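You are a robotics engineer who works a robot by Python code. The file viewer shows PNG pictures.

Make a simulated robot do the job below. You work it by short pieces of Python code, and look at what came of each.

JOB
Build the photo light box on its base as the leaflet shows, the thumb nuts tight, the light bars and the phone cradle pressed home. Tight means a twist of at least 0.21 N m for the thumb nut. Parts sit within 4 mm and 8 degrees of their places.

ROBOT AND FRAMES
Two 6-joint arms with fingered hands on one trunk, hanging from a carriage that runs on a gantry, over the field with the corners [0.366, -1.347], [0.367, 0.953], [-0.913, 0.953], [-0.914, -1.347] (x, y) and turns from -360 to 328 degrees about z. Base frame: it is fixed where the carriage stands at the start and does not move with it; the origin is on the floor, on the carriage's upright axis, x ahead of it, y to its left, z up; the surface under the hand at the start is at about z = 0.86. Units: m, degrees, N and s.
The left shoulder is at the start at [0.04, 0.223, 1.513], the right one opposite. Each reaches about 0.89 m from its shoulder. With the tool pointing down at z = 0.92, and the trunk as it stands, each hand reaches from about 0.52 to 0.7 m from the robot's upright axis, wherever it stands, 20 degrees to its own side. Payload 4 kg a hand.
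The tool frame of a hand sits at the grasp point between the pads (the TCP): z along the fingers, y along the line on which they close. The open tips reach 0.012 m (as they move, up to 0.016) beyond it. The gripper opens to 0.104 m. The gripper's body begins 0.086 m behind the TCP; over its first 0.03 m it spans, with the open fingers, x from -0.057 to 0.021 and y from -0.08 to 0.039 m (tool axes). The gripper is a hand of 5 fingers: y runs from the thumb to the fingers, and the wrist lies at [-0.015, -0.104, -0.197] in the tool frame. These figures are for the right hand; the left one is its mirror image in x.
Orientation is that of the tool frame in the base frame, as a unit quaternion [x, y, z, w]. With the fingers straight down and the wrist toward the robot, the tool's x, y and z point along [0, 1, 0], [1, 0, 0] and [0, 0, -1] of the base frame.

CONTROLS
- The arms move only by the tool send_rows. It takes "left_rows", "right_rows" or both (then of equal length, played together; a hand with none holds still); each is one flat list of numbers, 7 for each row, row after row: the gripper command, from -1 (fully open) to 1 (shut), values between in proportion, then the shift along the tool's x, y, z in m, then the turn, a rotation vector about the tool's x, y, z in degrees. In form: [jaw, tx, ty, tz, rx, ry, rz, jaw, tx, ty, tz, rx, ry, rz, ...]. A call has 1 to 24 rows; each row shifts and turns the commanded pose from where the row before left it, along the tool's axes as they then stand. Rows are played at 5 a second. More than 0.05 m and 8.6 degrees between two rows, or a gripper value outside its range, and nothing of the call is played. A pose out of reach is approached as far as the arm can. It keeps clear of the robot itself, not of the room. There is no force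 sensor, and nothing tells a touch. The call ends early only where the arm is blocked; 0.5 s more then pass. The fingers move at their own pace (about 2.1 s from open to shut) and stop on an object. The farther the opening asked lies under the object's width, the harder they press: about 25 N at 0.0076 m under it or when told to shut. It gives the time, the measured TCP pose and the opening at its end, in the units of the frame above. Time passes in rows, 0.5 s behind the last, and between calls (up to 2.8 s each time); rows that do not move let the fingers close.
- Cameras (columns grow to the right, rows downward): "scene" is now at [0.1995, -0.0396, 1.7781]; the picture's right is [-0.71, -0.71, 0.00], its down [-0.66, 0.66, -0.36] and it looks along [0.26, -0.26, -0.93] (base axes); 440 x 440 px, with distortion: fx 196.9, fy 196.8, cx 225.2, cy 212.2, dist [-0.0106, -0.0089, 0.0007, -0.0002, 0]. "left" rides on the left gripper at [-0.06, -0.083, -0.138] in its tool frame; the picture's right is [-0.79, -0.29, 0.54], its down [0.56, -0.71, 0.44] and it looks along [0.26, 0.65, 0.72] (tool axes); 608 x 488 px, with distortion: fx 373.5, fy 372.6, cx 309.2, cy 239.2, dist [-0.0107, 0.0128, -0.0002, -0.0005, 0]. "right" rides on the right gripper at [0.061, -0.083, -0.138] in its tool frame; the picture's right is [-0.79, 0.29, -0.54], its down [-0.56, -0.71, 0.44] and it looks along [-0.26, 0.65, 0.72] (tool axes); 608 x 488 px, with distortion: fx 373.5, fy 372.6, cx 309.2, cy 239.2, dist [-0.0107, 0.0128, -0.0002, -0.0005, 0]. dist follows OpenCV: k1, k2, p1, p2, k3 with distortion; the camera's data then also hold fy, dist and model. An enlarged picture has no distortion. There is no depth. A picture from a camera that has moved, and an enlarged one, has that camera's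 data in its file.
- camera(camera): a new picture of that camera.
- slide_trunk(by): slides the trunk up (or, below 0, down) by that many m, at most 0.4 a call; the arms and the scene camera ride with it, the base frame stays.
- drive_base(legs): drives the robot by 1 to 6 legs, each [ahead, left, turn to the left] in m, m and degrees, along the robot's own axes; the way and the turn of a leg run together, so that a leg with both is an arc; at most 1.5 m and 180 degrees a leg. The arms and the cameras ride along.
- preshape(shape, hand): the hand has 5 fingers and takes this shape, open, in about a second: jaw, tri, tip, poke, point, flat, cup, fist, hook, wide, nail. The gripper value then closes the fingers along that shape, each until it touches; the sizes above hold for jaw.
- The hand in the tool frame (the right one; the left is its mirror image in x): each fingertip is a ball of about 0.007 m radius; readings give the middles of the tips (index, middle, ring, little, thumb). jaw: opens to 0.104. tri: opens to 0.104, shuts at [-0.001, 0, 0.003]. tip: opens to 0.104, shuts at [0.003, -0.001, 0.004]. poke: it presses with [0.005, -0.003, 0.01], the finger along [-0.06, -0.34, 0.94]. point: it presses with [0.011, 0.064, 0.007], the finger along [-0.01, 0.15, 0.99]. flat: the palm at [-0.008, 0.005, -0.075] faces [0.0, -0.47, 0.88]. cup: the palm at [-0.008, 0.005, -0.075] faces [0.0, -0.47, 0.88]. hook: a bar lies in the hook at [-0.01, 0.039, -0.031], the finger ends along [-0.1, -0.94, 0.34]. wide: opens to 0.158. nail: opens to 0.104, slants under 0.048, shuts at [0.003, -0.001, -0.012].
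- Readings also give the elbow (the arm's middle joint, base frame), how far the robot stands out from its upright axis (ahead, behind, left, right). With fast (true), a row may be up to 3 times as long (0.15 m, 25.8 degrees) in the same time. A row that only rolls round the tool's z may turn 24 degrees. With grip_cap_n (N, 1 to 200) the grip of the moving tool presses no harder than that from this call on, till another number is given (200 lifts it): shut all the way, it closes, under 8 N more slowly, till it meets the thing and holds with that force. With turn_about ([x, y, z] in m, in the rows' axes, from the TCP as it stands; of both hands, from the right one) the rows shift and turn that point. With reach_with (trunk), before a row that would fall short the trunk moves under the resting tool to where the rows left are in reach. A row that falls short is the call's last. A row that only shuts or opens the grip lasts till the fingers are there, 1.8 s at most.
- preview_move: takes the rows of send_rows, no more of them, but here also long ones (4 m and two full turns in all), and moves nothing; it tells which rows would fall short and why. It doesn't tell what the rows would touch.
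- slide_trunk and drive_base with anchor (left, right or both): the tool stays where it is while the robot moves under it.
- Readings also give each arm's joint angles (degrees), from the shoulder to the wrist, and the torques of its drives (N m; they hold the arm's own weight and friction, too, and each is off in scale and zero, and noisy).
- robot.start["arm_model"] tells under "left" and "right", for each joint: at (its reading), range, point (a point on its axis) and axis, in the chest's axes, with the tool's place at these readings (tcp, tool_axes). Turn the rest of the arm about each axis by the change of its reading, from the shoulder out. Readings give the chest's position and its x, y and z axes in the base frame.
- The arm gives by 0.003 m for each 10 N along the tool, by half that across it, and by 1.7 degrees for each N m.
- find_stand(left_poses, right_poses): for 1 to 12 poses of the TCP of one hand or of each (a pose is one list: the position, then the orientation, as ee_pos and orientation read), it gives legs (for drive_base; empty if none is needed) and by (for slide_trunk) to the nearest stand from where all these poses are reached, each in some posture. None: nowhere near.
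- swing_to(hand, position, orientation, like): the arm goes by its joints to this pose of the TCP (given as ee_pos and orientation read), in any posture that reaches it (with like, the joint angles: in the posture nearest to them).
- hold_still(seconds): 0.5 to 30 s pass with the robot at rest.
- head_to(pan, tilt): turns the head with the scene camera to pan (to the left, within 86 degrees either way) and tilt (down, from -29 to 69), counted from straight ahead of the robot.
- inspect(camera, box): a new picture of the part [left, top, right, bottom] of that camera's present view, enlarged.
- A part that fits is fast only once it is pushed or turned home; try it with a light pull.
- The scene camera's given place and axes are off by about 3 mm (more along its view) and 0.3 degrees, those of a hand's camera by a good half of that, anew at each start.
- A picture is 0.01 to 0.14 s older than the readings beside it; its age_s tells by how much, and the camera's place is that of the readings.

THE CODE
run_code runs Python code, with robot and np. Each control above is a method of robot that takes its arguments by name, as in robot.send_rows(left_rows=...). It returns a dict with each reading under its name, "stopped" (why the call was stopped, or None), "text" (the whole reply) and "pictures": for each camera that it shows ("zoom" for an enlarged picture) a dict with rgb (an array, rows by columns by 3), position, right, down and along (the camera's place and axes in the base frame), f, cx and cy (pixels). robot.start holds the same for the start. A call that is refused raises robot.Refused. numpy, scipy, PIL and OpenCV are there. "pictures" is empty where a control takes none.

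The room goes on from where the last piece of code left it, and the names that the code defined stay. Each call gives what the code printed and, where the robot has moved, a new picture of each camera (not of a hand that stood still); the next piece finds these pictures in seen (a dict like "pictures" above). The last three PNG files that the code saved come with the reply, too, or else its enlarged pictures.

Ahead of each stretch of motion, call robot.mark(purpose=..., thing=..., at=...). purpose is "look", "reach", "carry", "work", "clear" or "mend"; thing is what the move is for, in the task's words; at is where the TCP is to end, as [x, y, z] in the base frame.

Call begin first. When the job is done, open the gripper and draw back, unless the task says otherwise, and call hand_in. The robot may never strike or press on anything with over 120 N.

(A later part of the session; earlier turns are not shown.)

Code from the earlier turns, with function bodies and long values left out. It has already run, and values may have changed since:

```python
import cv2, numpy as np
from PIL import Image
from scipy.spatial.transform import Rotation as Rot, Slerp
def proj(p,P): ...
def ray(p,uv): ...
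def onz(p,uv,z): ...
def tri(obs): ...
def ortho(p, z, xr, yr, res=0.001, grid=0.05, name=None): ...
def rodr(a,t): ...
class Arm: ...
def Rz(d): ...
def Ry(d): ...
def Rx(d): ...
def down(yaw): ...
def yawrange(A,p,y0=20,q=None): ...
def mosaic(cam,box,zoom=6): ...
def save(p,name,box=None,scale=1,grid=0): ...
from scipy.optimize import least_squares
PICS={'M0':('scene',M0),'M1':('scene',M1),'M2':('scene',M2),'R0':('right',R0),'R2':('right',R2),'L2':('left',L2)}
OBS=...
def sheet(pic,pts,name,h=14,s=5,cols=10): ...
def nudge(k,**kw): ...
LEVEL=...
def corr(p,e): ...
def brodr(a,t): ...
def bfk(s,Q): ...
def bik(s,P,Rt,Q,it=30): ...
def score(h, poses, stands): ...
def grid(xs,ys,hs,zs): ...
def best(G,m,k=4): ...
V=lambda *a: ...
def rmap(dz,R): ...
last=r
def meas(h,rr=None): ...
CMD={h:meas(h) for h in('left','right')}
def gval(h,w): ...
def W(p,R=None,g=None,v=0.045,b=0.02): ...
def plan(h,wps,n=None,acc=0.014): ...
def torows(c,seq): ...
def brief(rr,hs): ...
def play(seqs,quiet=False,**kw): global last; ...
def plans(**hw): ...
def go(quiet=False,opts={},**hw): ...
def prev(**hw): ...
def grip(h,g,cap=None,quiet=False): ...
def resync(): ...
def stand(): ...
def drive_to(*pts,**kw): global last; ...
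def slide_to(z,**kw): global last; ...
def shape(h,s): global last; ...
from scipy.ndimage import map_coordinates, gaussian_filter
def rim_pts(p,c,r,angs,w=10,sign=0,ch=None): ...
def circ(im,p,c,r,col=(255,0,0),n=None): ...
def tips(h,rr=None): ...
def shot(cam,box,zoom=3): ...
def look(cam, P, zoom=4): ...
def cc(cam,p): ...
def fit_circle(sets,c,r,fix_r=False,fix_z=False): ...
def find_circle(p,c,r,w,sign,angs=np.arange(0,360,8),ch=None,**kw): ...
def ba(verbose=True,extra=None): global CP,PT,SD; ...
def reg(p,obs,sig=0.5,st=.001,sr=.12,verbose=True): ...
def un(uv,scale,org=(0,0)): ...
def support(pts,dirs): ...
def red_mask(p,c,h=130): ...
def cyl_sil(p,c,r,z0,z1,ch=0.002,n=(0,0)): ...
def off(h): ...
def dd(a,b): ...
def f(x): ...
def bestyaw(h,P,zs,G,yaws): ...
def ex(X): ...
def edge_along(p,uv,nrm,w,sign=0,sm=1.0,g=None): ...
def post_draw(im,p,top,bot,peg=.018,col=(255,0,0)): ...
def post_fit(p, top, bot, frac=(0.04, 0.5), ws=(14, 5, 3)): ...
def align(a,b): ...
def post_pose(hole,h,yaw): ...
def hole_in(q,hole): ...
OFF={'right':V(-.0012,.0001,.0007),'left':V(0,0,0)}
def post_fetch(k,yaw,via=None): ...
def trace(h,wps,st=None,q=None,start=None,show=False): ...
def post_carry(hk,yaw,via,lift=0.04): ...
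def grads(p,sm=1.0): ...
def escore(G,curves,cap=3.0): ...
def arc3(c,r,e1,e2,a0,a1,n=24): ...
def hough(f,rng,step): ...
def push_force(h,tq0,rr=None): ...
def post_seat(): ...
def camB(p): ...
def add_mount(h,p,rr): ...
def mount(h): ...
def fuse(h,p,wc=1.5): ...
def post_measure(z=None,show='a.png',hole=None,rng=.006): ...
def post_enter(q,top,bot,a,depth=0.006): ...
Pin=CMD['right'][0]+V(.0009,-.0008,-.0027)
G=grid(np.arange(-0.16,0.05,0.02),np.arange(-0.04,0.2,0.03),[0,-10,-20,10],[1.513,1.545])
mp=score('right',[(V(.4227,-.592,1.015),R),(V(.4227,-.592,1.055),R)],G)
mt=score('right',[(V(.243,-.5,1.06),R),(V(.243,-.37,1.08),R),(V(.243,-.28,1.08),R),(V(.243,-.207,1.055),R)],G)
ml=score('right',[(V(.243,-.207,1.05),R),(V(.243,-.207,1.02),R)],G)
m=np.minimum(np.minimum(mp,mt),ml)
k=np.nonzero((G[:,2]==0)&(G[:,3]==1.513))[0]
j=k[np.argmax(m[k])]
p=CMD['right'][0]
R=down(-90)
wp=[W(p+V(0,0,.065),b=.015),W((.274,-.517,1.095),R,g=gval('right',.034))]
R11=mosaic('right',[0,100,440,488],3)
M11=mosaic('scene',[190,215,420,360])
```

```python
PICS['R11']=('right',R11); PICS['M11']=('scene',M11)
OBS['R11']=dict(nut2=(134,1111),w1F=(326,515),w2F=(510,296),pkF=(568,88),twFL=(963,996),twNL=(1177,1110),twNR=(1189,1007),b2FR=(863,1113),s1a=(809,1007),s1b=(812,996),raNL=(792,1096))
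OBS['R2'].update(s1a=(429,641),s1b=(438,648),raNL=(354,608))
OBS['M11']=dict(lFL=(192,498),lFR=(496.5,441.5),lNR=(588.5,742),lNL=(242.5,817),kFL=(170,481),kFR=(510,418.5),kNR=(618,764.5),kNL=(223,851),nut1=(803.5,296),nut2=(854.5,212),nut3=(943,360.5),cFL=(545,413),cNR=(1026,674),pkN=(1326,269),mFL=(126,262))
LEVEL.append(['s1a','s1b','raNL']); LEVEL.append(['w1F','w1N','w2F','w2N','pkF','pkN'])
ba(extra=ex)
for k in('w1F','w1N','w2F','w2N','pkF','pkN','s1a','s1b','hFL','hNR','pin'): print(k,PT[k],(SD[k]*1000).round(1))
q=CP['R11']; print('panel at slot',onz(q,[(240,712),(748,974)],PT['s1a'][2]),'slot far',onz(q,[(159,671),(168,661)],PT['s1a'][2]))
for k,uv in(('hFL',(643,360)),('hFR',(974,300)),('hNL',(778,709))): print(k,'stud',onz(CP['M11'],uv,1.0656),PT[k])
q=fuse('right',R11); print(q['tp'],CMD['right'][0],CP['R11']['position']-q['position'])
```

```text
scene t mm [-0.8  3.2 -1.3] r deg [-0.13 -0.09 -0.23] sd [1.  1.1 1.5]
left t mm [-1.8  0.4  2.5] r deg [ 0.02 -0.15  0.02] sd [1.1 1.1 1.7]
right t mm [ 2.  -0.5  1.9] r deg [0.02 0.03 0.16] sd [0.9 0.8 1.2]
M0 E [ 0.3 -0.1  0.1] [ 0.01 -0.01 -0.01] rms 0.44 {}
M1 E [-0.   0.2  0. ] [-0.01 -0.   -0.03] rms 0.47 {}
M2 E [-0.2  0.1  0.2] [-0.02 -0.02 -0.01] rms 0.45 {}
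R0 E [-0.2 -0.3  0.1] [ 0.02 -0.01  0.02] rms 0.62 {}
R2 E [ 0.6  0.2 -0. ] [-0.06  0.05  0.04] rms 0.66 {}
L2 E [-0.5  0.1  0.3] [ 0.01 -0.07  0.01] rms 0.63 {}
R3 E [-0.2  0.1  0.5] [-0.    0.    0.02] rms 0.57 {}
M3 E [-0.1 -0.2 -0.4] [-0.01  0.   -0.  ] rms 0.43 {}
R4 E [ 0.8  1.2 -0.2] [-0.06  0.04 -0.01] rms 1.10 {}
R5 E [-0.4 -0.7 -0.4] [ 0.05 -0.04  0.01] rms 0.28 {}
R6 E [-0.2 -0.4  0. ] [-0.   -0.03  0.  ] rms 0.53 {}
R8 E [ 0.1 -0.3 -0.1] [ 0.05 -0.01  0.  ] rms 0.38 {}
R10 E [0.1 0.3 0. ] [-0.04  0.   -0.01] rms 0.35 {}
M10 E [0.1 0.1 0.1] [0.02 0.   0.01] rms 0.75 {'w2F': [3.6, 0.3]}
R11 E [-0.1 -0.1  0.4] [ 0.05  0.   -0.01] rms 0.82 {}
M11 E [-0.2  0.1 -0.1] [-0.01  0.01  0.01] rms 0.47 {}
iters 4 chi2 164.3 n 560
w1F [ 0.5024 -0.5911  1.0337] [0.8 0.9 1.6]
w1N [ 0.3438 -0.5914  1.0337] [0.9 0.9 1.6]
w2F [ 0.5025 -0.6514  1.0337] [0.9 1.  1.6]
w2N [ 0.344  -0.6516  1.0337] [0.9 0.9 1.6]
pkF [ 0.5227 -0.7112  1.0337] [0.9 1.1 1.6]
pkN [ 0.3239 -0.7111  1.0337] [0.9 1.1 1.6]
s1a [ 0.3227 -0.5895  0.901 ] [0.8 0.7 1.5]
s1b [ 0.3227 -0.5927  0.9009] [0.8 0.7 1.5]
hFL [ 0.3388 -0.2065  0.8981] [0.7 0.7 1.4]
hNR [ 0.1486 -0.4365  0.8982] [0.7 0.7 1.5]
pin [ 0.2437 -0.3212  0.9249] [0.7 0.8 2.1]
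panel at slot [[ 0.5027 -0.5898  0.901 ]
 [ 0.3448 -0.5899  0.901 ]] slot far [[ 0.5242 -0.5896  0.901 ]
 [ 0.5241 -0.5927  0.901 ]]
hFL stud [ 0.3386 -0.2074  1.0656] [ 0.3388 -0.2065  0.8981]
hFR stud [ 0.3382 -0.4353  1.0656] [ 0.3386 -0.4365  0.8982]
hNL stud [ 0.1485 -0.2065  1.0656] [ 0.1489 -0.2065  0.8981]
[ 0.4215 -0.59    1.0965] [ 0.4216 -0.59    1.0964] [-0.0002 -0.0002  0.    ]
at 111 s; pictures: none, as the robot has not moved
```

```python
OFF['right']=V(-.0002,0,0)
t=V(.4245,-.5913,1.019)-OFF['right']; R=down(-90)
go(right=[W(t+V(0,0,.04),R,g=gval('right',.026)),W(t,g=gval('right',.018),v=.02)])
grip('right',1,25); print(last['right_fingertips'])
Pa=mosaic('right',[20,130,400,488],3); qa=fuse('right',Pa); save(Pa,'a.png',grid=100)
robot.mark(purpose='carry',thing='white panel',at=[0.244,-0.2065,1.03])
go(right=[W(t+V(0,0,.042),v=.012)])
Pb=mosaic('right',[20,130,400,488],3); qb=fuse('right',Pb); save(Pb,'b.png',grid=100)
```

```text
["right joints allow a turn about the tool's z of: [10.0, -80.0]"]
right t 113.6 p [ 0.426  -0.5922  1.0197] err mm [ 1.3 -0.9  0.7] deg [ 0.  -0.1 -0. ] open 0.0192 q [36.0, 31.8, 0.0, 30.9, -11.5, -59.8, 77.4] tq [10.57, 8.3, -0.43, 6.13, -1.12, 0.13, 0.03]
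["right joints allow a turn about the tool's z of: [10.0, -80.0]"]
right t 114.9 p [ 0.4241 -0.5923  1.0197] err mm [-0.6 -1.   0.7] deg [ 0.  -0.1  0.1] open 0.0006 q [36.0, 31.8, 0.0, 30.9, -11.5, -59.7, 77.4] tq [10.64, 7.79, -0.41, 6.04, -1.32, 0.45, 0.13]
[[0.0052, 0.0057, 0.0034], [-0.0102, 0.0066, 0.0038], [-0.0261, -0.0073, -0.058], [-0.0418, -0.0093, -0.0626], [0.0, -0.0068, 0.0019]]
["right joints allow a turn about the tool's z of: [20.0, -90.0]"]
right t 116.2 p [ 0.4248 -0.5911  1.0598] err mm [ 0.1  0.2 -1.2] deg [ 0.  -0.1  0.1] open 0.0002 q [31.6, 34.3, 0.0, 44.9, -7.1, -69.8, 75.0] tq [10.85, 8.81, -0.4, 6.2, -1.3, 0.38, 0.03]
at 116 s; pictures: scene, right, a.png, b.png
```

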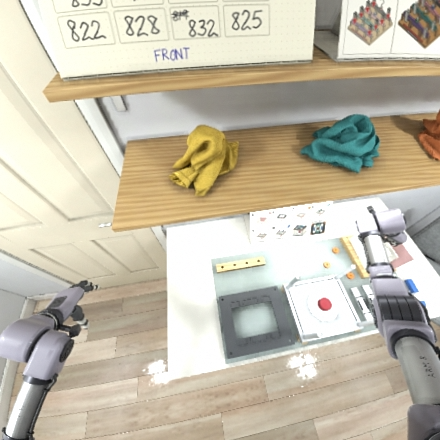

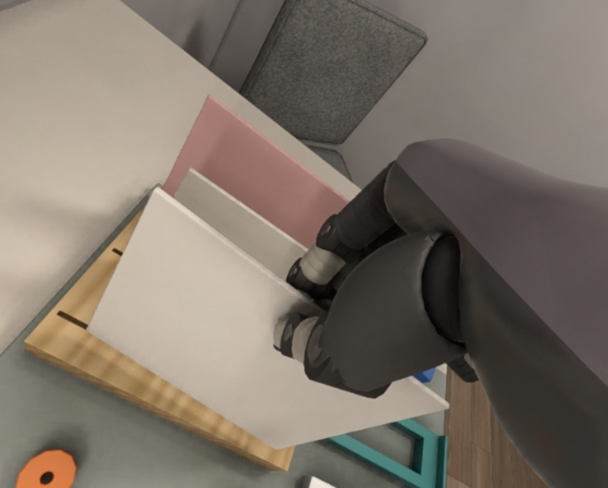

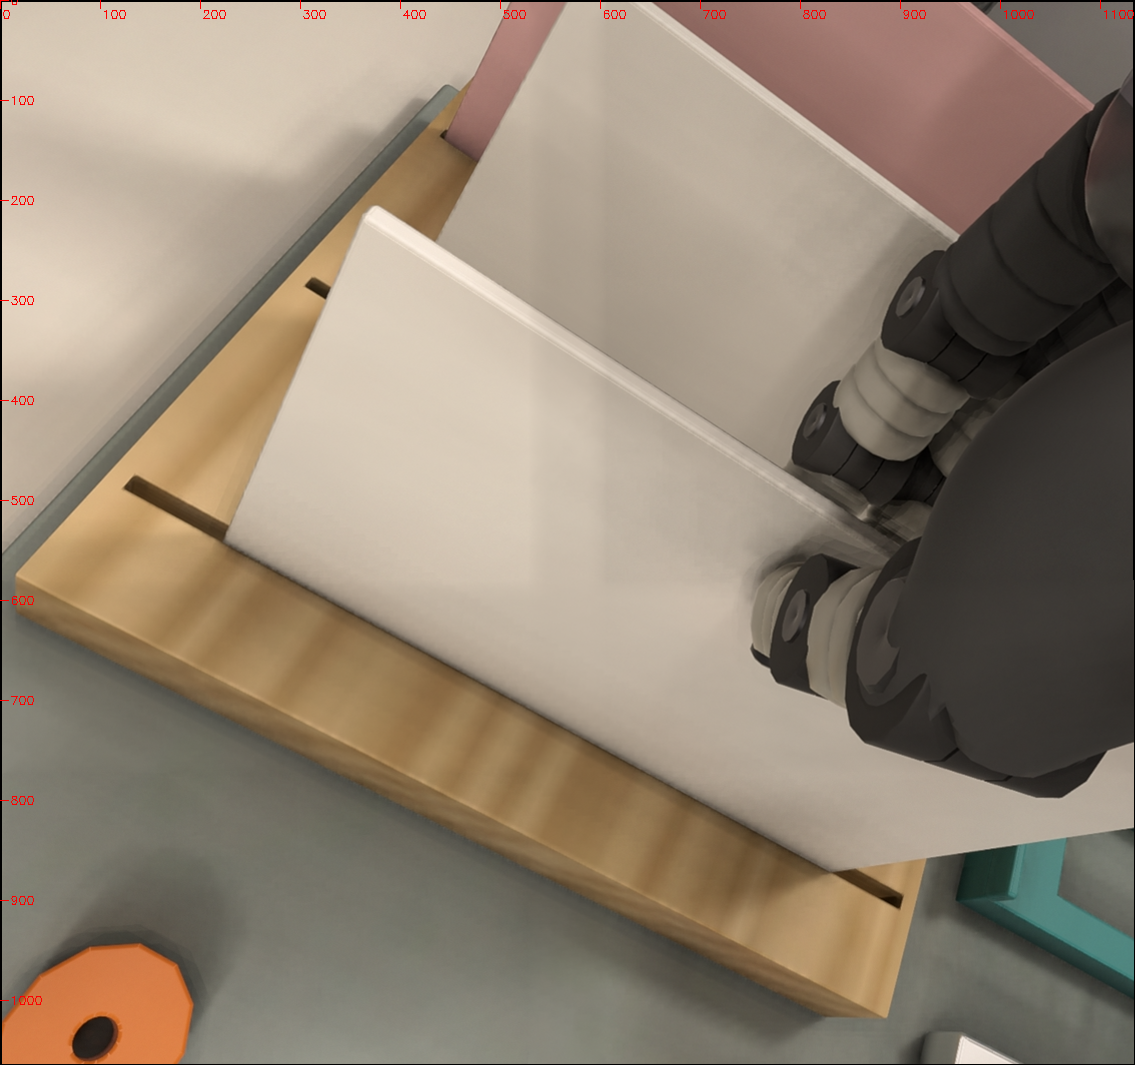

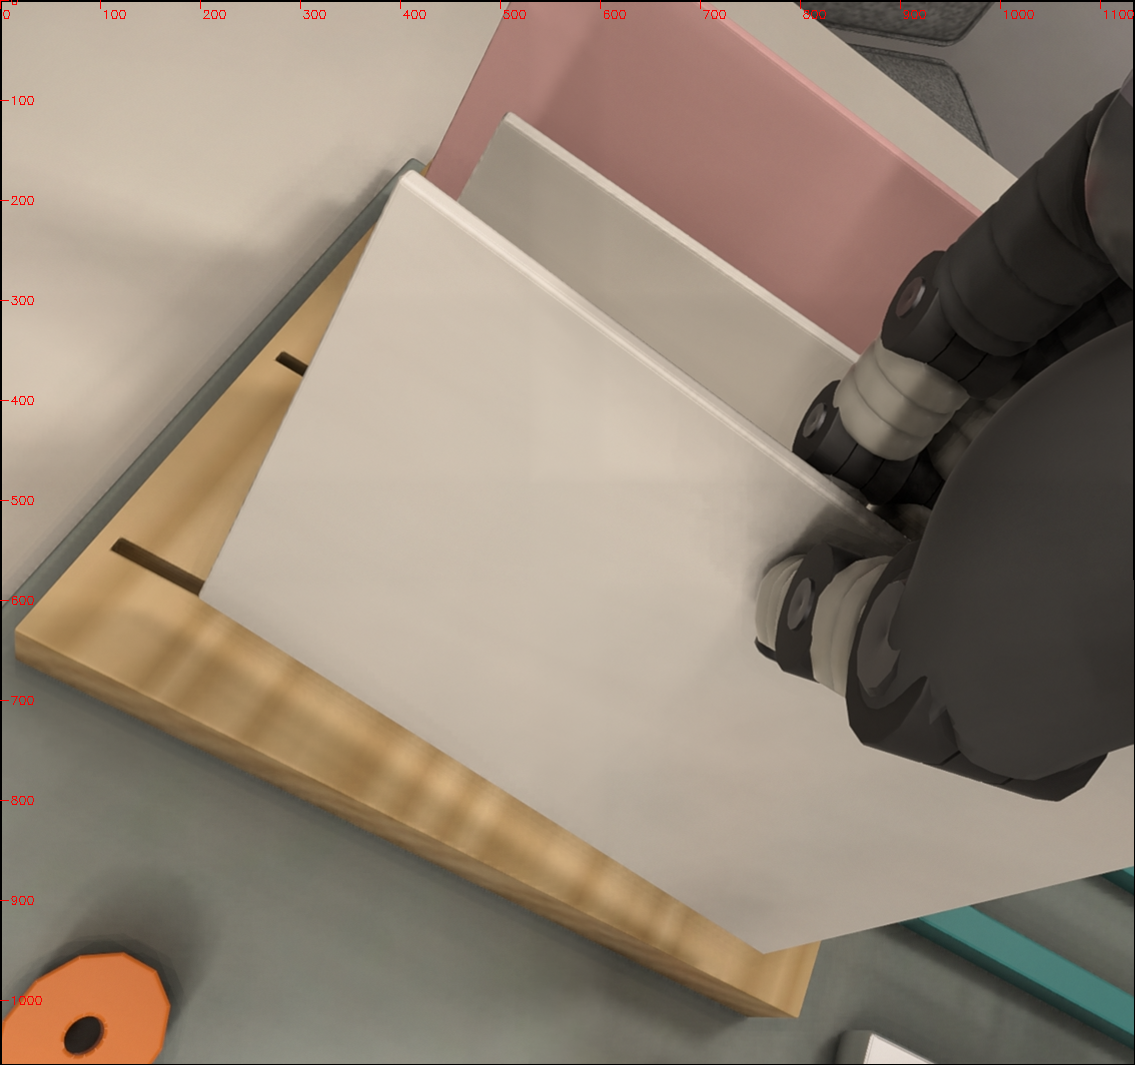

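```python
PN=dict(L=.1585,H=.155)
def pn_edges(c,Rp,L,H):
    # c: middle of the bottom edge; Rp columns: along, toward the camera, up
    e=lambda a,b,z:c+Rp@V(a,b,z); T=.0013
    return dict(bot=(e(-L/2,T,0),e(L/2,T,0)),e1=(e(L/2,T,0),e(L/2,T,H)),e2=(e(-L/2,T,0),e(-L/2,T,H)),top=(e(-L/2,-T,H),e(L/2,-T,H)))
HANDMASK=np.array([(283,275),(300,248),(320,215),(385,165),(400,140),(440,130),(608,170),(608,488),(545,488),(462,390),(440,365),(410,372),(385,402),(345,398),(305,382),(290,362),(268,348),(270,318),(290,305)],np.float32)
def free_px(q,uv,h='right'):
    d=ray(q,uv); u=373.5*(d@q['right'])/(d@q['along'])+309.2; v=372.6*(d@q['down'])/(d@q['along'])+239.2
    if h=='left': u=618.4-u
    Hh,Ww=q['rgb'].shape[:2]
    return np.array([cv2.pointPolygonTest(HANDMASK,(float(a),float(b)),True)<-6 and 6<x<Ww-6 and 6<y<Hh-6 for a,b,(x,y) in zip(u,v,uv)])
def line_pts(q,g,A,B,w,n=40,fr=(.04,.96),mask=True,sign=0):
    P=A+np.linspace(*fr,n)[:,None]*(B-A); uv=proj(q,P); d=uv[-1]-uv[0]; d=V(d[1],-d[0])/np.linalg.norm(d)
    if mask: uv=uv[free_px(q,uv)]
    return edge_along(q,uv,np.tile(d,(len(uv),1)),w,sign,g=g) if len(uv) else np.zeros((0,2))
def line_res(q,A,B,pts):
    a,b=proj(q,np.array([A,B])); d=(b-a)/np.linalg.norm(b-a); return (pts-a)@V(d[1],-d[0])
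def smooth(q,s=1.0): return [gaussian_filter(q['rgb'][...,k].astype(float),s) for k in range(3)]
def pn_from_corners(q,uv,c,Rp,freeH=False):
    def f(x):
        E=pn_edges(c+x[:3],Rot.from_rotvec(x[3:6]).as_matrix()@Rp,PN['L'],PN['H']+x[6]*freeH); X=dict(b1=E['bot'][1],b2=E['bot'][0],t1=E['top'][1],t2=E['top'][0])
        return np.r_[np.concatenate([proj(q,X[k])-uv[k] for k in uv]),x[6]*10]
    s=least_squares(f,np.zeros(7),x_scale=.001); PN['H']+=s.x[6]*freeH
    return c+s.x[:3],Rot.from_rotvec(s.x[3:6]).as_matrix()@Rp
def pn_fit(q,c,Rp,ws=(8,3,2),freeH=False,freeL=False,name='a.png',extra=None):
    g=smooth(q)
    for w in ws:
        E=pn_edges(c,Rp,PN['L'],PN['H']); pts={k:line_pts(q,g,*E[k],w) for k in E}
        def f(x):
            E=pn_edges(c+x[:3],Rot.from_rotvec(x[3:6]).as_matrix()@Rp,PN['L']+x[7]*freeL,PN['H']+x[6]*freeH)
            return np.r_[np.concatenate([line_res(q,*E[k],pts[k]) for k in E]),x[6:]*10]
        s=least_squares(f,np.zeros(8),x_scale=.001,loss='cauchy',f_scale=.7)
        c=c+s.x[:3]; Rp=Rot.from_rotvec(s.x[3:6]).as_matrix()@Rp; PN['H']+=s.x[6]*freeH; PN['L']+=s.x[7]*freeL
    PN['c']=q['tR'].T@(c-q['tp']); PN['R']=q['tR'].T@Rp
    print('bottom mid',c,'in hand',PN['c'],'rot deg',Rot.from_matrix(PN['R']@PN0.T).as_rotvec(degrees=True).round(2),'L,H',round(PN['L'],4),round(PN['H'],4),'res',np.median(np.abs(s.fun)).round(2),{k:len(v) for k,v in pts.items()})
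    im=q['rgb'].copy()
    for A,B in pn_edges(c,Rp,PN['L'],PN['H']).values(): seg(im,q,A,B)
    if extra: extra(im)
    save(im,name); return c,Rp
def seg(im,q,A,B,col=(255,0,0)):
    uv=proj(q,np.array([A,B])); cv2.line(im,tuple((uv[0]*16).astype(int)),tuple((uv[1]*16).astype(int)),col,1,cv2.LINE_AA,4)
PN0=np.array([[1,0,0],[0,-1,0],[0,0,-1.]]).T
Pc=mosaic('right',[20,130,490,488],3); q=fuse('right',Pc); sh=V(Pc['cx']-Pb['cx'],Pc['cy']-Pb['cy']); print(sh)
raw=robot.camera(camera='right')['pictures']['right']; t2=proj(Pc,raw['position']+ray(raw,V(450,405)))
c,Rp=pn_from_corners(q,dict(b1=V(199,597)+sh,b2=V(763,953)+sh,t1=V(412,169)+sh,t2=t2),q['tp']+V(0,0,-.14),q['tR']@PN0,True)
c,Rp=pn_fit(q,c,Rp,freeH=True)
print('length in the rack',np.linalg.norm(np.diff(onz(qa,[(225,542),(833,872)],.901),axis=0)))
```

```text
[-0.4662  0.0467]
bottom mid [ 0.4232 -0.5784  0.9181] in hand [-0.0009 -0.0126  0.1426] rot deg [ 4.46 -0.59  4.75] L,H 0.1585 0.1585 res 0.2 {'bot': 40, 'e1': 40, 'e2': 40, 'top': 19}
length in the rack 0.1583209963328902
at 116 s; pictures: a.png
```

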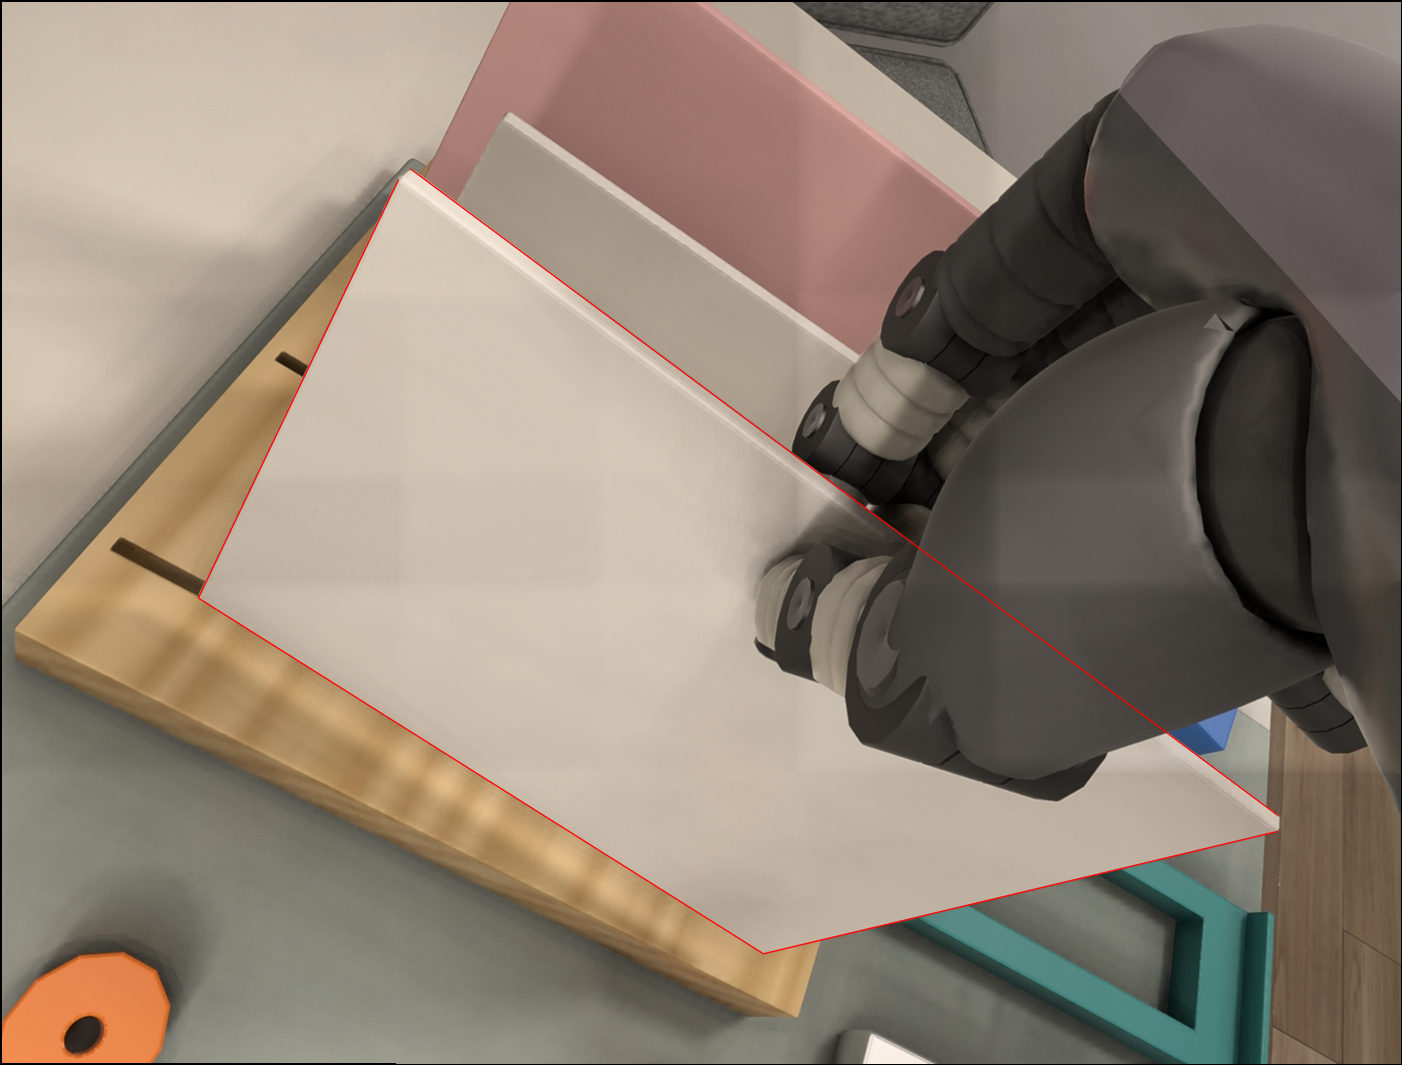

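```python
ZB=PT['hFL'][2]
def slot_frame(a,b,toward):
    u=(PT[a]-PT[b]); u[2]=0; u/=np.linalg.norm(u); v=np.cross([0,0,1],u); assert v@toward>0
    c=(PT[a]+PT[b])/2; c[2]=ZB; return c,np.array([u,v,[0,0,1]]).T
def pn_pose(c,Rp):
    R=Rp@PN['R'].T; return np.array(c)-R@PN['c']-OFF['right'],R
def PW(c,Rp,**k): return W(*pn_pose(c,Rp),**k)
SC,SR=slot_frame('hFL','hNL',V(0,1,0))
wp=[PW((.40,-.572,.925),SR,b=.01),PW((SC[0],-.535,.945),SR,b=.025),PW((SC[0],-.38,.953),SR,v=.035),PW((SC[0],-.27,.953),SR,v=.035),PW(SC+V(0,0,.028),SR,v=.03,b=.012),PW(SC+V(0,0,.010),SR,v=.01)]
print(trace('right',wp)); prev(right=wp)
```

```text
{'n': 19, 'minm': -1, 'endm': -1, 'maxdq': np.float64(16.9), 'q': array([-66., 147., 137.,  43., -63., 172.])}
19 rows: right hand would fall short: row 7, 16, 17, 18 (row 7: the arm can't take that pose from this posture; short by 0.004 m and 0.0 degrees; another posture of the arm reaches the last pose; with reach_with the robot looks for a place from which the rows are in reach)
right fingertips at the last pose, as now bent (base frame): [[0.25, -0.214, 1.047], [0.234, -0.214, 1.048], [0.216, -0.201, 1.116], [0.199, -0.199, 1.119], [0.243, -0.202, 1.048]]
at 116 s; pictures: scene
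```

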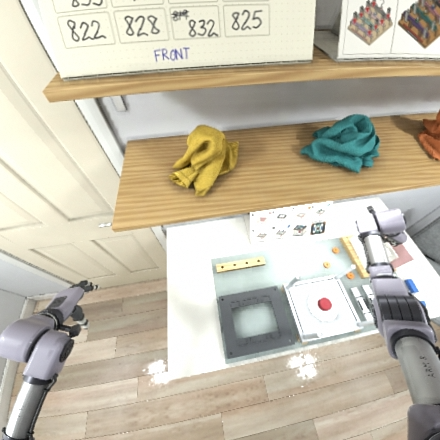

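```python
trace('right',wp,show=True)
G=grid(np.arange(-0.28,-0.03,0.02),np.arange(0.06,0.24,0.02),[0],[1.514,1.545])
P_=[pn_pose(*x) for x in(((SC[0],-.52,.94),SR),((SC[0],-.38,.95),SR),((SC[0],-.28,.95),SR),(SC+V(0,0,.028),SR),(SC-V(0,0,.01),SR))]
m=score('right',P_,G); print(best(G,m,5)); k=G[:,3]<1.52; print(best(G[k],m[k],5)); k=(G[:,3]>1.52)&(G[:,0]>-.07); print(best(G[k],m[k],3))
```

```text
[ 0.418 -0.587  1.063] [ 28.  35.  50.  -6. -71.  76.] 1.2
[ 0.403 -0.576  1.067] [ 19.  36.  62.  -6. -74.  77.] 1.49
[ 0.37  -0.566  1.072] [  9.  40.  74.  -2. -78.  81.] 1.62
[ 0.328 -0.556  1.077] [ -3.  46.  87.   5. -81.  89.] 1.45
[ 0.285 -0.546  1.083] [-18.  56.  98.  12. -81. 101.] 1.01
[ 0.254 -0.536  1.087] [-35.  69. 106.  18. -76. 118.] 0.39
[ 0.244 -0.515  1.089] [-44.  77. 111.  21. -75. 129.] -1
[ 0.244 -0.481  1.091] [-54.  90. 117.  24. -74. 145.] 0.49
[ 0.244 -0.446  1.093] [-59.  98. 122.  25. -75. 155.] 0.44
[ 0.244 -0.412  1.095] [-63. 106. 126.  27. -77. 165.] 0.17
[ 0.244 -0.378  1.096] [-66. 115. 130.  30. -77. 172.] -1
[ 0.244 -0.344  1.096] [-66. 124. 134.  34. -77. 172.] -1
[ 0.244 -0.31   1.096] [-66. 135. 137.  38. -76. 172.] -1
[ 0.244 -0.276  1.095] [-66. 147. 139.  44. -72. 172.] -1
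[ 0.244 -0.248  1.086] [-66. 147. 139.  44. -68. 172.] -1
[ 0.244 -0.223  1.076] [-66. 147. 139.  44. -65. 172.] -1
[ 0.244 -0.21   1.068] [-66. 147. 139.  43. -63. 172.] -1
[ 0.244 -0.208  1.059] [-66. 147. 138.  43. -63. 172.] -1
[ 0.244 -0.208  1.051] [-66. 147. 137.  43. -63. 172.] -1
[([-0.22, 0.18, 0.0, 1.545], 1.4), ([-0.2, 0.2, 0.0, 1.545], 1.37), ([-0.2, 0.18, 0.0, 1.545], 1.36), ([-0.24, 0.16, 0.0, 1.545], 1.35), ([-0.22, 0.16, 0.0, 1.545], 1.34)]
[([-0.26, 0.16, 0.0, 1.514], 1.29), ([-0.24, 0.18, 0.0, 1.514], 1.23), ([-0.24, 0.2, 0.0, 1.514], 1.22), ([-0.26, 0.18, 0.0, 1.514], 1.21), ([-0.22, 0.22, 0.0, 1.514], 1.2)]
[([-0.06, 0.22, 0.0, 1.545], 0.92), ([-0.06, 0.14, 0.0, 1.545], 0.88), ([-0.06, 0.2, 0.0, 1.545], 0.88)]
at 116 s; pictures: none, as the robot has not moved
```

```python
def drive_to(*pts,**kw):
    global last
    x,y,hd,_=stand(); legs=[]
    for X,Y in pts:
        d=Rz(-hd)@V(X-x,Y-y,0); legs.append([float(d[0]),float(d[1]),0.]); x,y=X,Y
    Rold={h:CMD[h][1] for h in CMD}
    last=robot.drive_base(legs=legs,**kw); resync(); print('stand',stand()); brief(last,[])
    for h in CMD:
        p=robot.camera(camera=h)['pictures'][h]; add_mount(h,p,last); mt,mB=mount(h); tp,tR=meas(h)
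        R=Rot.from_matrix([tR,camB(p)@mB.T,Rold[h]]).mean().as_matrix(); CMD[h]=((tp+p['position']-R@mt)/2,R); OFF[h]=V(0,0,0); print(h,CMD[h][0])
drive_to((-0.24,0.185))
Pc=mosaic('right',[20,130,490,488],3); q=fuse('right',Pc)
c,Rp=pn_fit(q,q['tp']+q['tR']@PN['c'],q['tR']@PN['R'])
wp=[PW((SC[0],-.485,.94),SR,b=.015,v=.025),PW((SC[0],-.38,.953),SR,v=.035),PW((SC[0],-.27,.953),SR,v=.035),PW(SC+V(0,0,.028),SR,v=.03,b=.012),PW(SC+V(0,0,.010),SR,v=.01)]
print(trace('right',wp)); prev(right=wp)
```

```text
stand [-0.2379  0.1852 -0.0974  1.5131]
left [0.1776 0.5864 1.1   ]
right [ 0.2461 -0.5199  1.0609]
bottom mid [ 0.2461 -0.5073  0.9184] in hand [-0.0004 -0.0128  0.1424] rot deg [ 4.54 -0.48  4.78] L,H 0.1585 0.1585 res 0.23 {'bot': 40, 'e1': 40, 'e2': 40, 'top': 19}
{'n': 14, 'minm': np.float64(1.2), 'endm': np.float64(1.51), 'maxdq': np.float64(9.7), 'q': array([ 14.,   1.,  84., -41., -92.,  81.])}
14 rows: every row is in reach
right fingertips at the last pose, as now bent (base frame): [[0.252, -0.215, 1.047], [0.236, -0.215, 1.048], [0.217, -0.202, 1.116], [0.201, -0.2, 1.12], [0.245, -0.203, 1.048]]
at 118 s; pictures: scene, right, left, a.png
```

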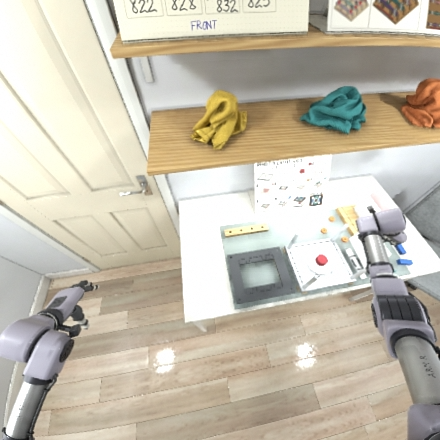

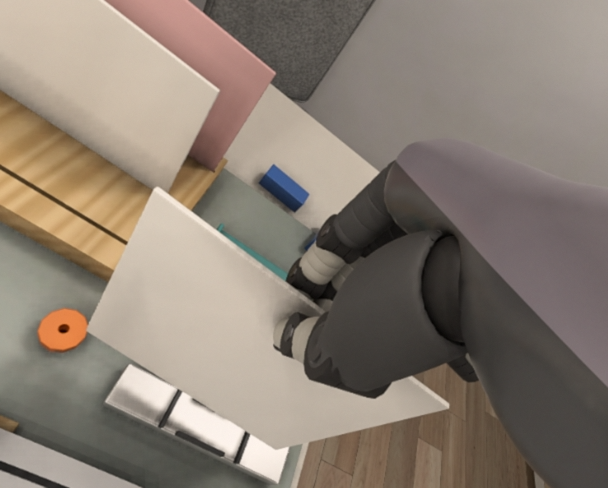

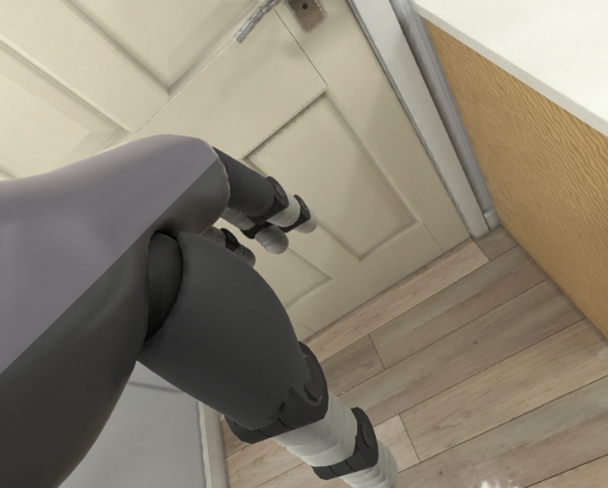

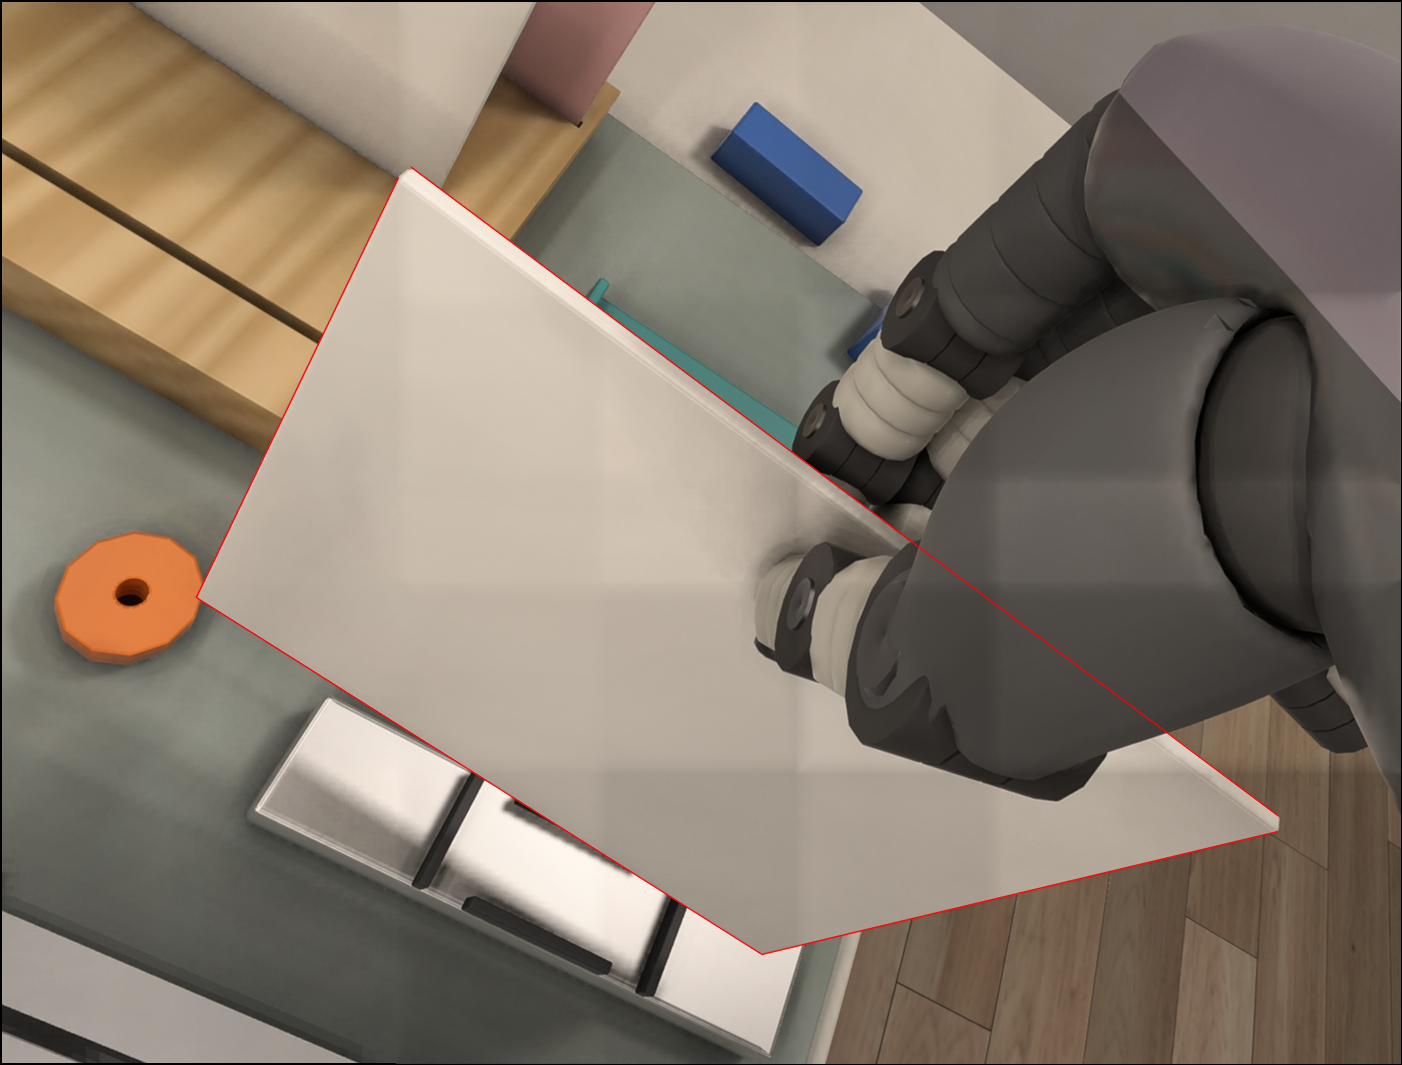

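```python
go(right=wp)
SL=dict(L=.1612,W=.0036)
def slot_edges(c,Rs,L):
    e=lambda a,b:c+Rs@V(a,b,0); w=SL['W']/2
    return dict(near=(e(-L/2,w),e(L/2,w)),far=(e(-L/2,-w),e(L/2,-w)),a=(e(L/2,w),e(L/2,-w)),b=(e(-L/2,w),e(-L/2,-w)))
def pn_look(ws=(8,3,2)):
    global Pc,q,c,Rp
    Pc=mosaic('right',[20,130,490,488],3); q=fuse('right',Pc)
    def ex_(im):
        for A,B in slot_edges(SC,SR,SL['L']).values(): seg(im,q,A,B,(0,255,0))
    c,Rp=pn_fit(q,q['tp']+q['tR']@PN['c'],q['tR']@PN['R'],ws,extra=ex_)
    cells=[]
    global ENDS
    ENDS=[]
    for s_ in(1,-1):
        z=look('right',SC+SR@V(s_*SL['L']/2,0,.003),6); z={**z,**{k:q[k] for k in('position','right','down','along')}}; ENDS.append(z); im=z['rgb'].copy()
        raw_=im.copy()
        for A,B in slot_edges(SC,SR,SL['L']).values(): seg(im,z,A,B,(0,255,0))
        for A,B in pn_edges(c,Rp,PN['L'],PN['H']).values(): seg(im,z,A,B)
        u,v=proj(z,SC+SR@V(s_*SL['L']/2,0,.003)).astype(int); u=np.clip(u,100,508); v=np.clip(v,80,408); z['org']=(u-100,v-80)
        cells.append(np.vstack([cv2.resize(i_[v-80:v+80,u-100:u+100],None,fx=3.5,fy=3.5,interpolation=cv2.INTER_CUBIC) for i_ in(raw_,im)]))
    Image.fromarray(np.hstack(cells)).save('b.png')
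    print('panel in slot frame',SR.T@(c-SC),'rot',Rot.from_matrix(SR.T@Rp).as_rotvec(degrees=True).round(2))
pn_look()
```

```text
["right joints allow a turn about the tool's z of: [50.0, -190.0]"]
right t 121.9 p [ 0.2444 -0.2092  1.0524] err mm [ 0.8 -1.2  1.3] deg [0.2 0.1 0. ] open 0.0002 q [14.2, 0.9, 0.0, 83.8, -40.3, -92.5, 81.2] tq [9.25, 1.03, -0.36, 6.8, -1.53, 0.22, -0.03]
bottom mid [ 0.243  -0.2055  0.9069] in hand [-0.0015 -0.0146  0.1445] rot deg [ 5.41 -0.94  5.36] L,H 0.1585 0.1585 res 0.6 {'bot': 40, 'e1': 40, 'e2': 40, 'top': 19}
panel in slot frame [-0.0008  0.001   0.0088] rot [ 0.95  0.52 -0.55]
at 122 s; pictures: scene, right, a.png, b.png
```

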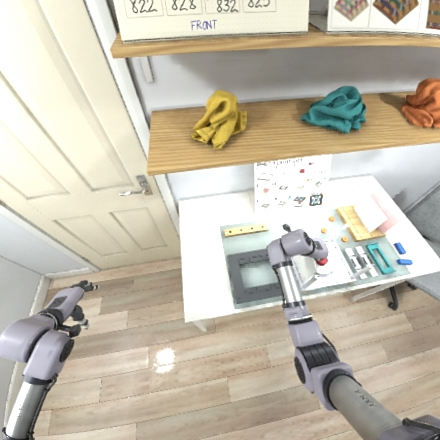

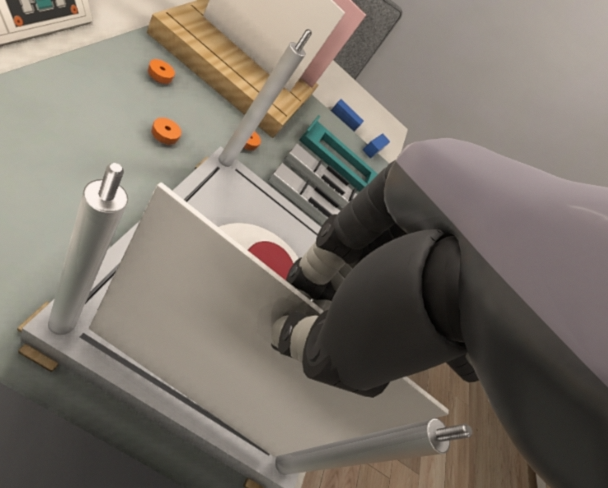

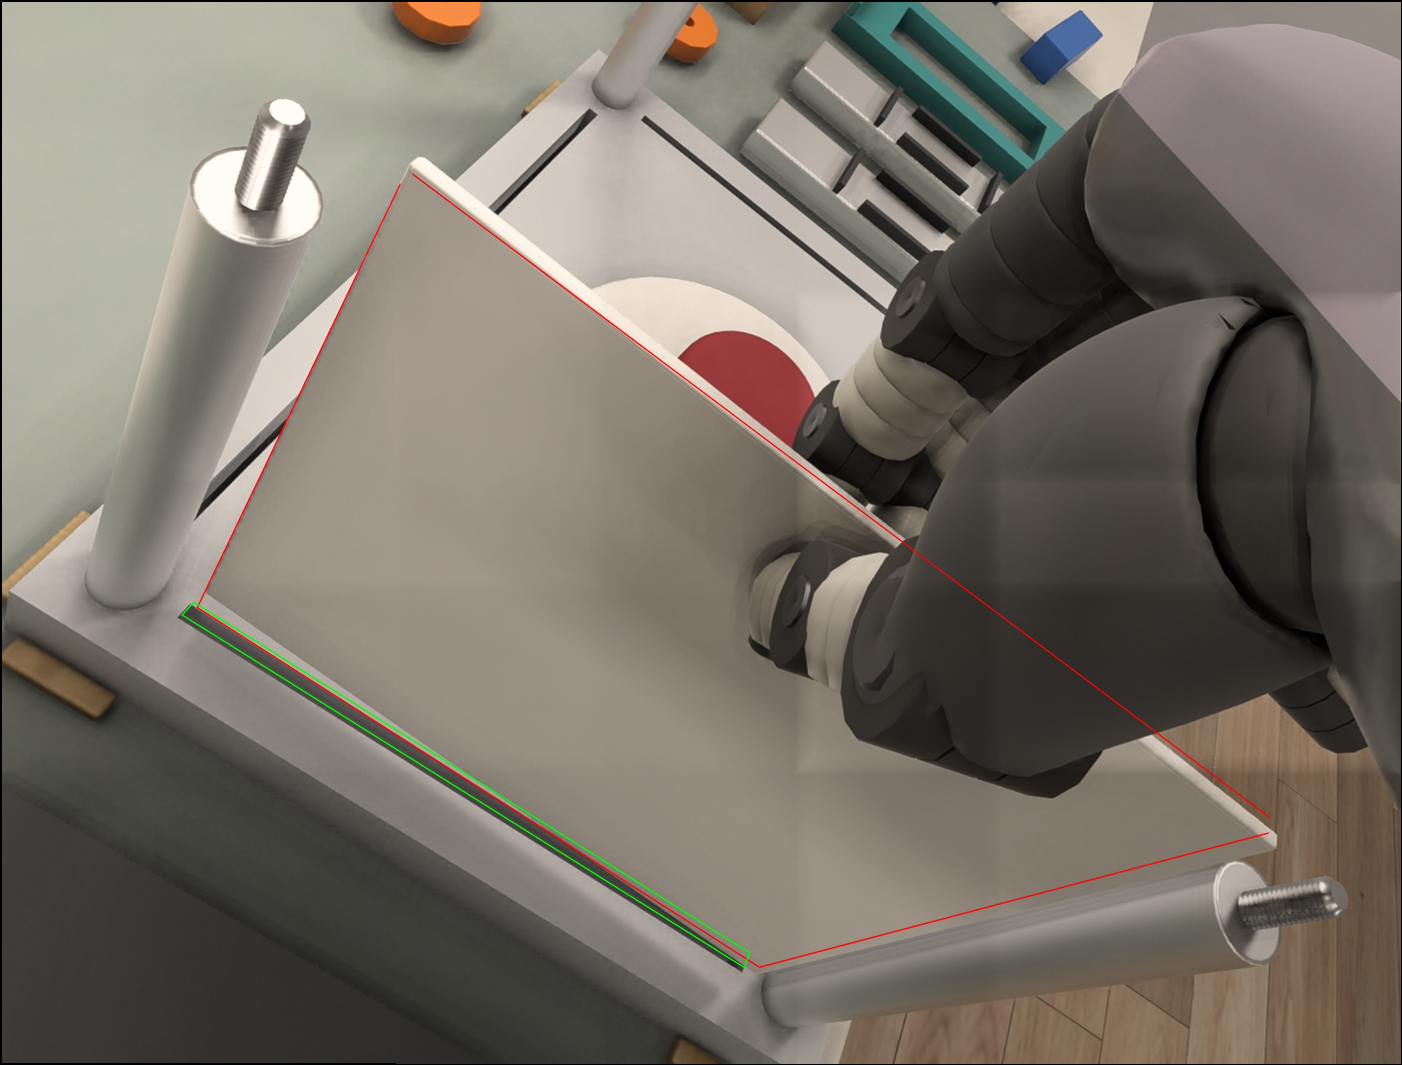

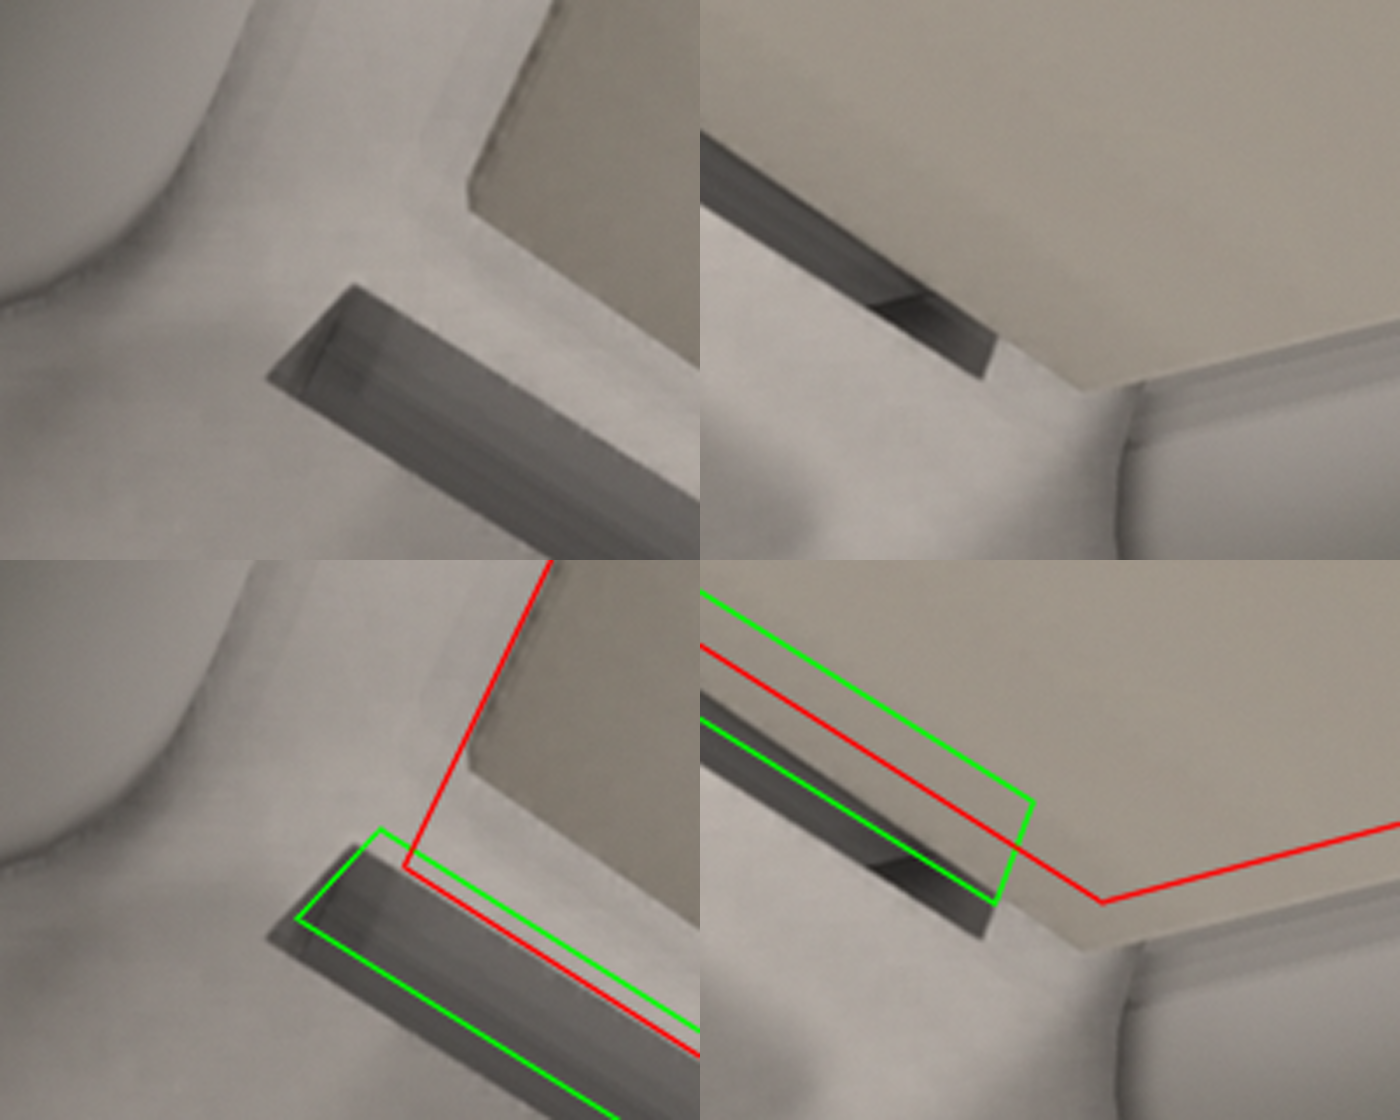

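```python
def endpx(i,uv): 
    z=ENDS[i]; u=un((uv[0]-700*i,uv[1]),3.5,z['org']); return proj(q,z['position']+ray(z,u))
def slot_from(a,b):
    # a, b: the slot's two near-side corners as seen
    A,B=onz(q,a,ZB),onz(q,b,ZB); u=(A-B)/np.linalg.norm(A-B); v=np.cross([0,0,1],u)
    print('slot length seen',np.linalg.norm(A-B)); return (A+B)/2-v*SL['W']/2,np.array([u,v,[0,0,1]]).T
c,Rp=pn_from_corners(q,dict(b1=endpx(0,(462,204)),b2=endpx(1,(1085,393)),t1=V(420,157),t2=V(1278,835)),c,Rp)
c,Rp=pn_fit(q,c,Rp,(2.5,1.5))
Sc,Sr=slot_from(endpx(0,(265,378)),endpx(1,(984,381))); print('slot seen vs model',Sc-SC,'width',(onz(q,endpx(0,(354,284)),ZB)-onz(q,endpx(0,(265,378)),ZB)))
print('panel in slot frame',Sr.T@(c-Sc),'rot',Rot.from_matrix(Sr.T@Rp).as_rotvec(degrees=True).round(2)); print(last['right_fingertips'])
```

```text
bottom mid [ 0.2438 -0.2057  0.9091] in hand [-0.0007 -0.0142  0.1424] rot deg [ 5.   -0.94  7.2 ] L,H 0.1585 0.1585 res 0.23 {'bot': 40, 'e1': 40, 'e2': 40, 'top': 19}
slot length seen 0.16161722185102317
slot seen vs model [0.0001 0.0011 0.    ] width [-0.     -0.0038  0.    ]
panel in slot frame [-0.0001 -0.0003  0.0109] rot [ 0.55  0.43 -2.3 ]
[[0.0065, 0.0058, 0.0043], [-0.0099, 0.0037, 0.0026], [-0.0267, -0.0039, -0.0658], [-0.0423, -0.0074, -0.07], [0.0011, -0.006, 0.0019]]
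at 122 s; pictures: a.png
```

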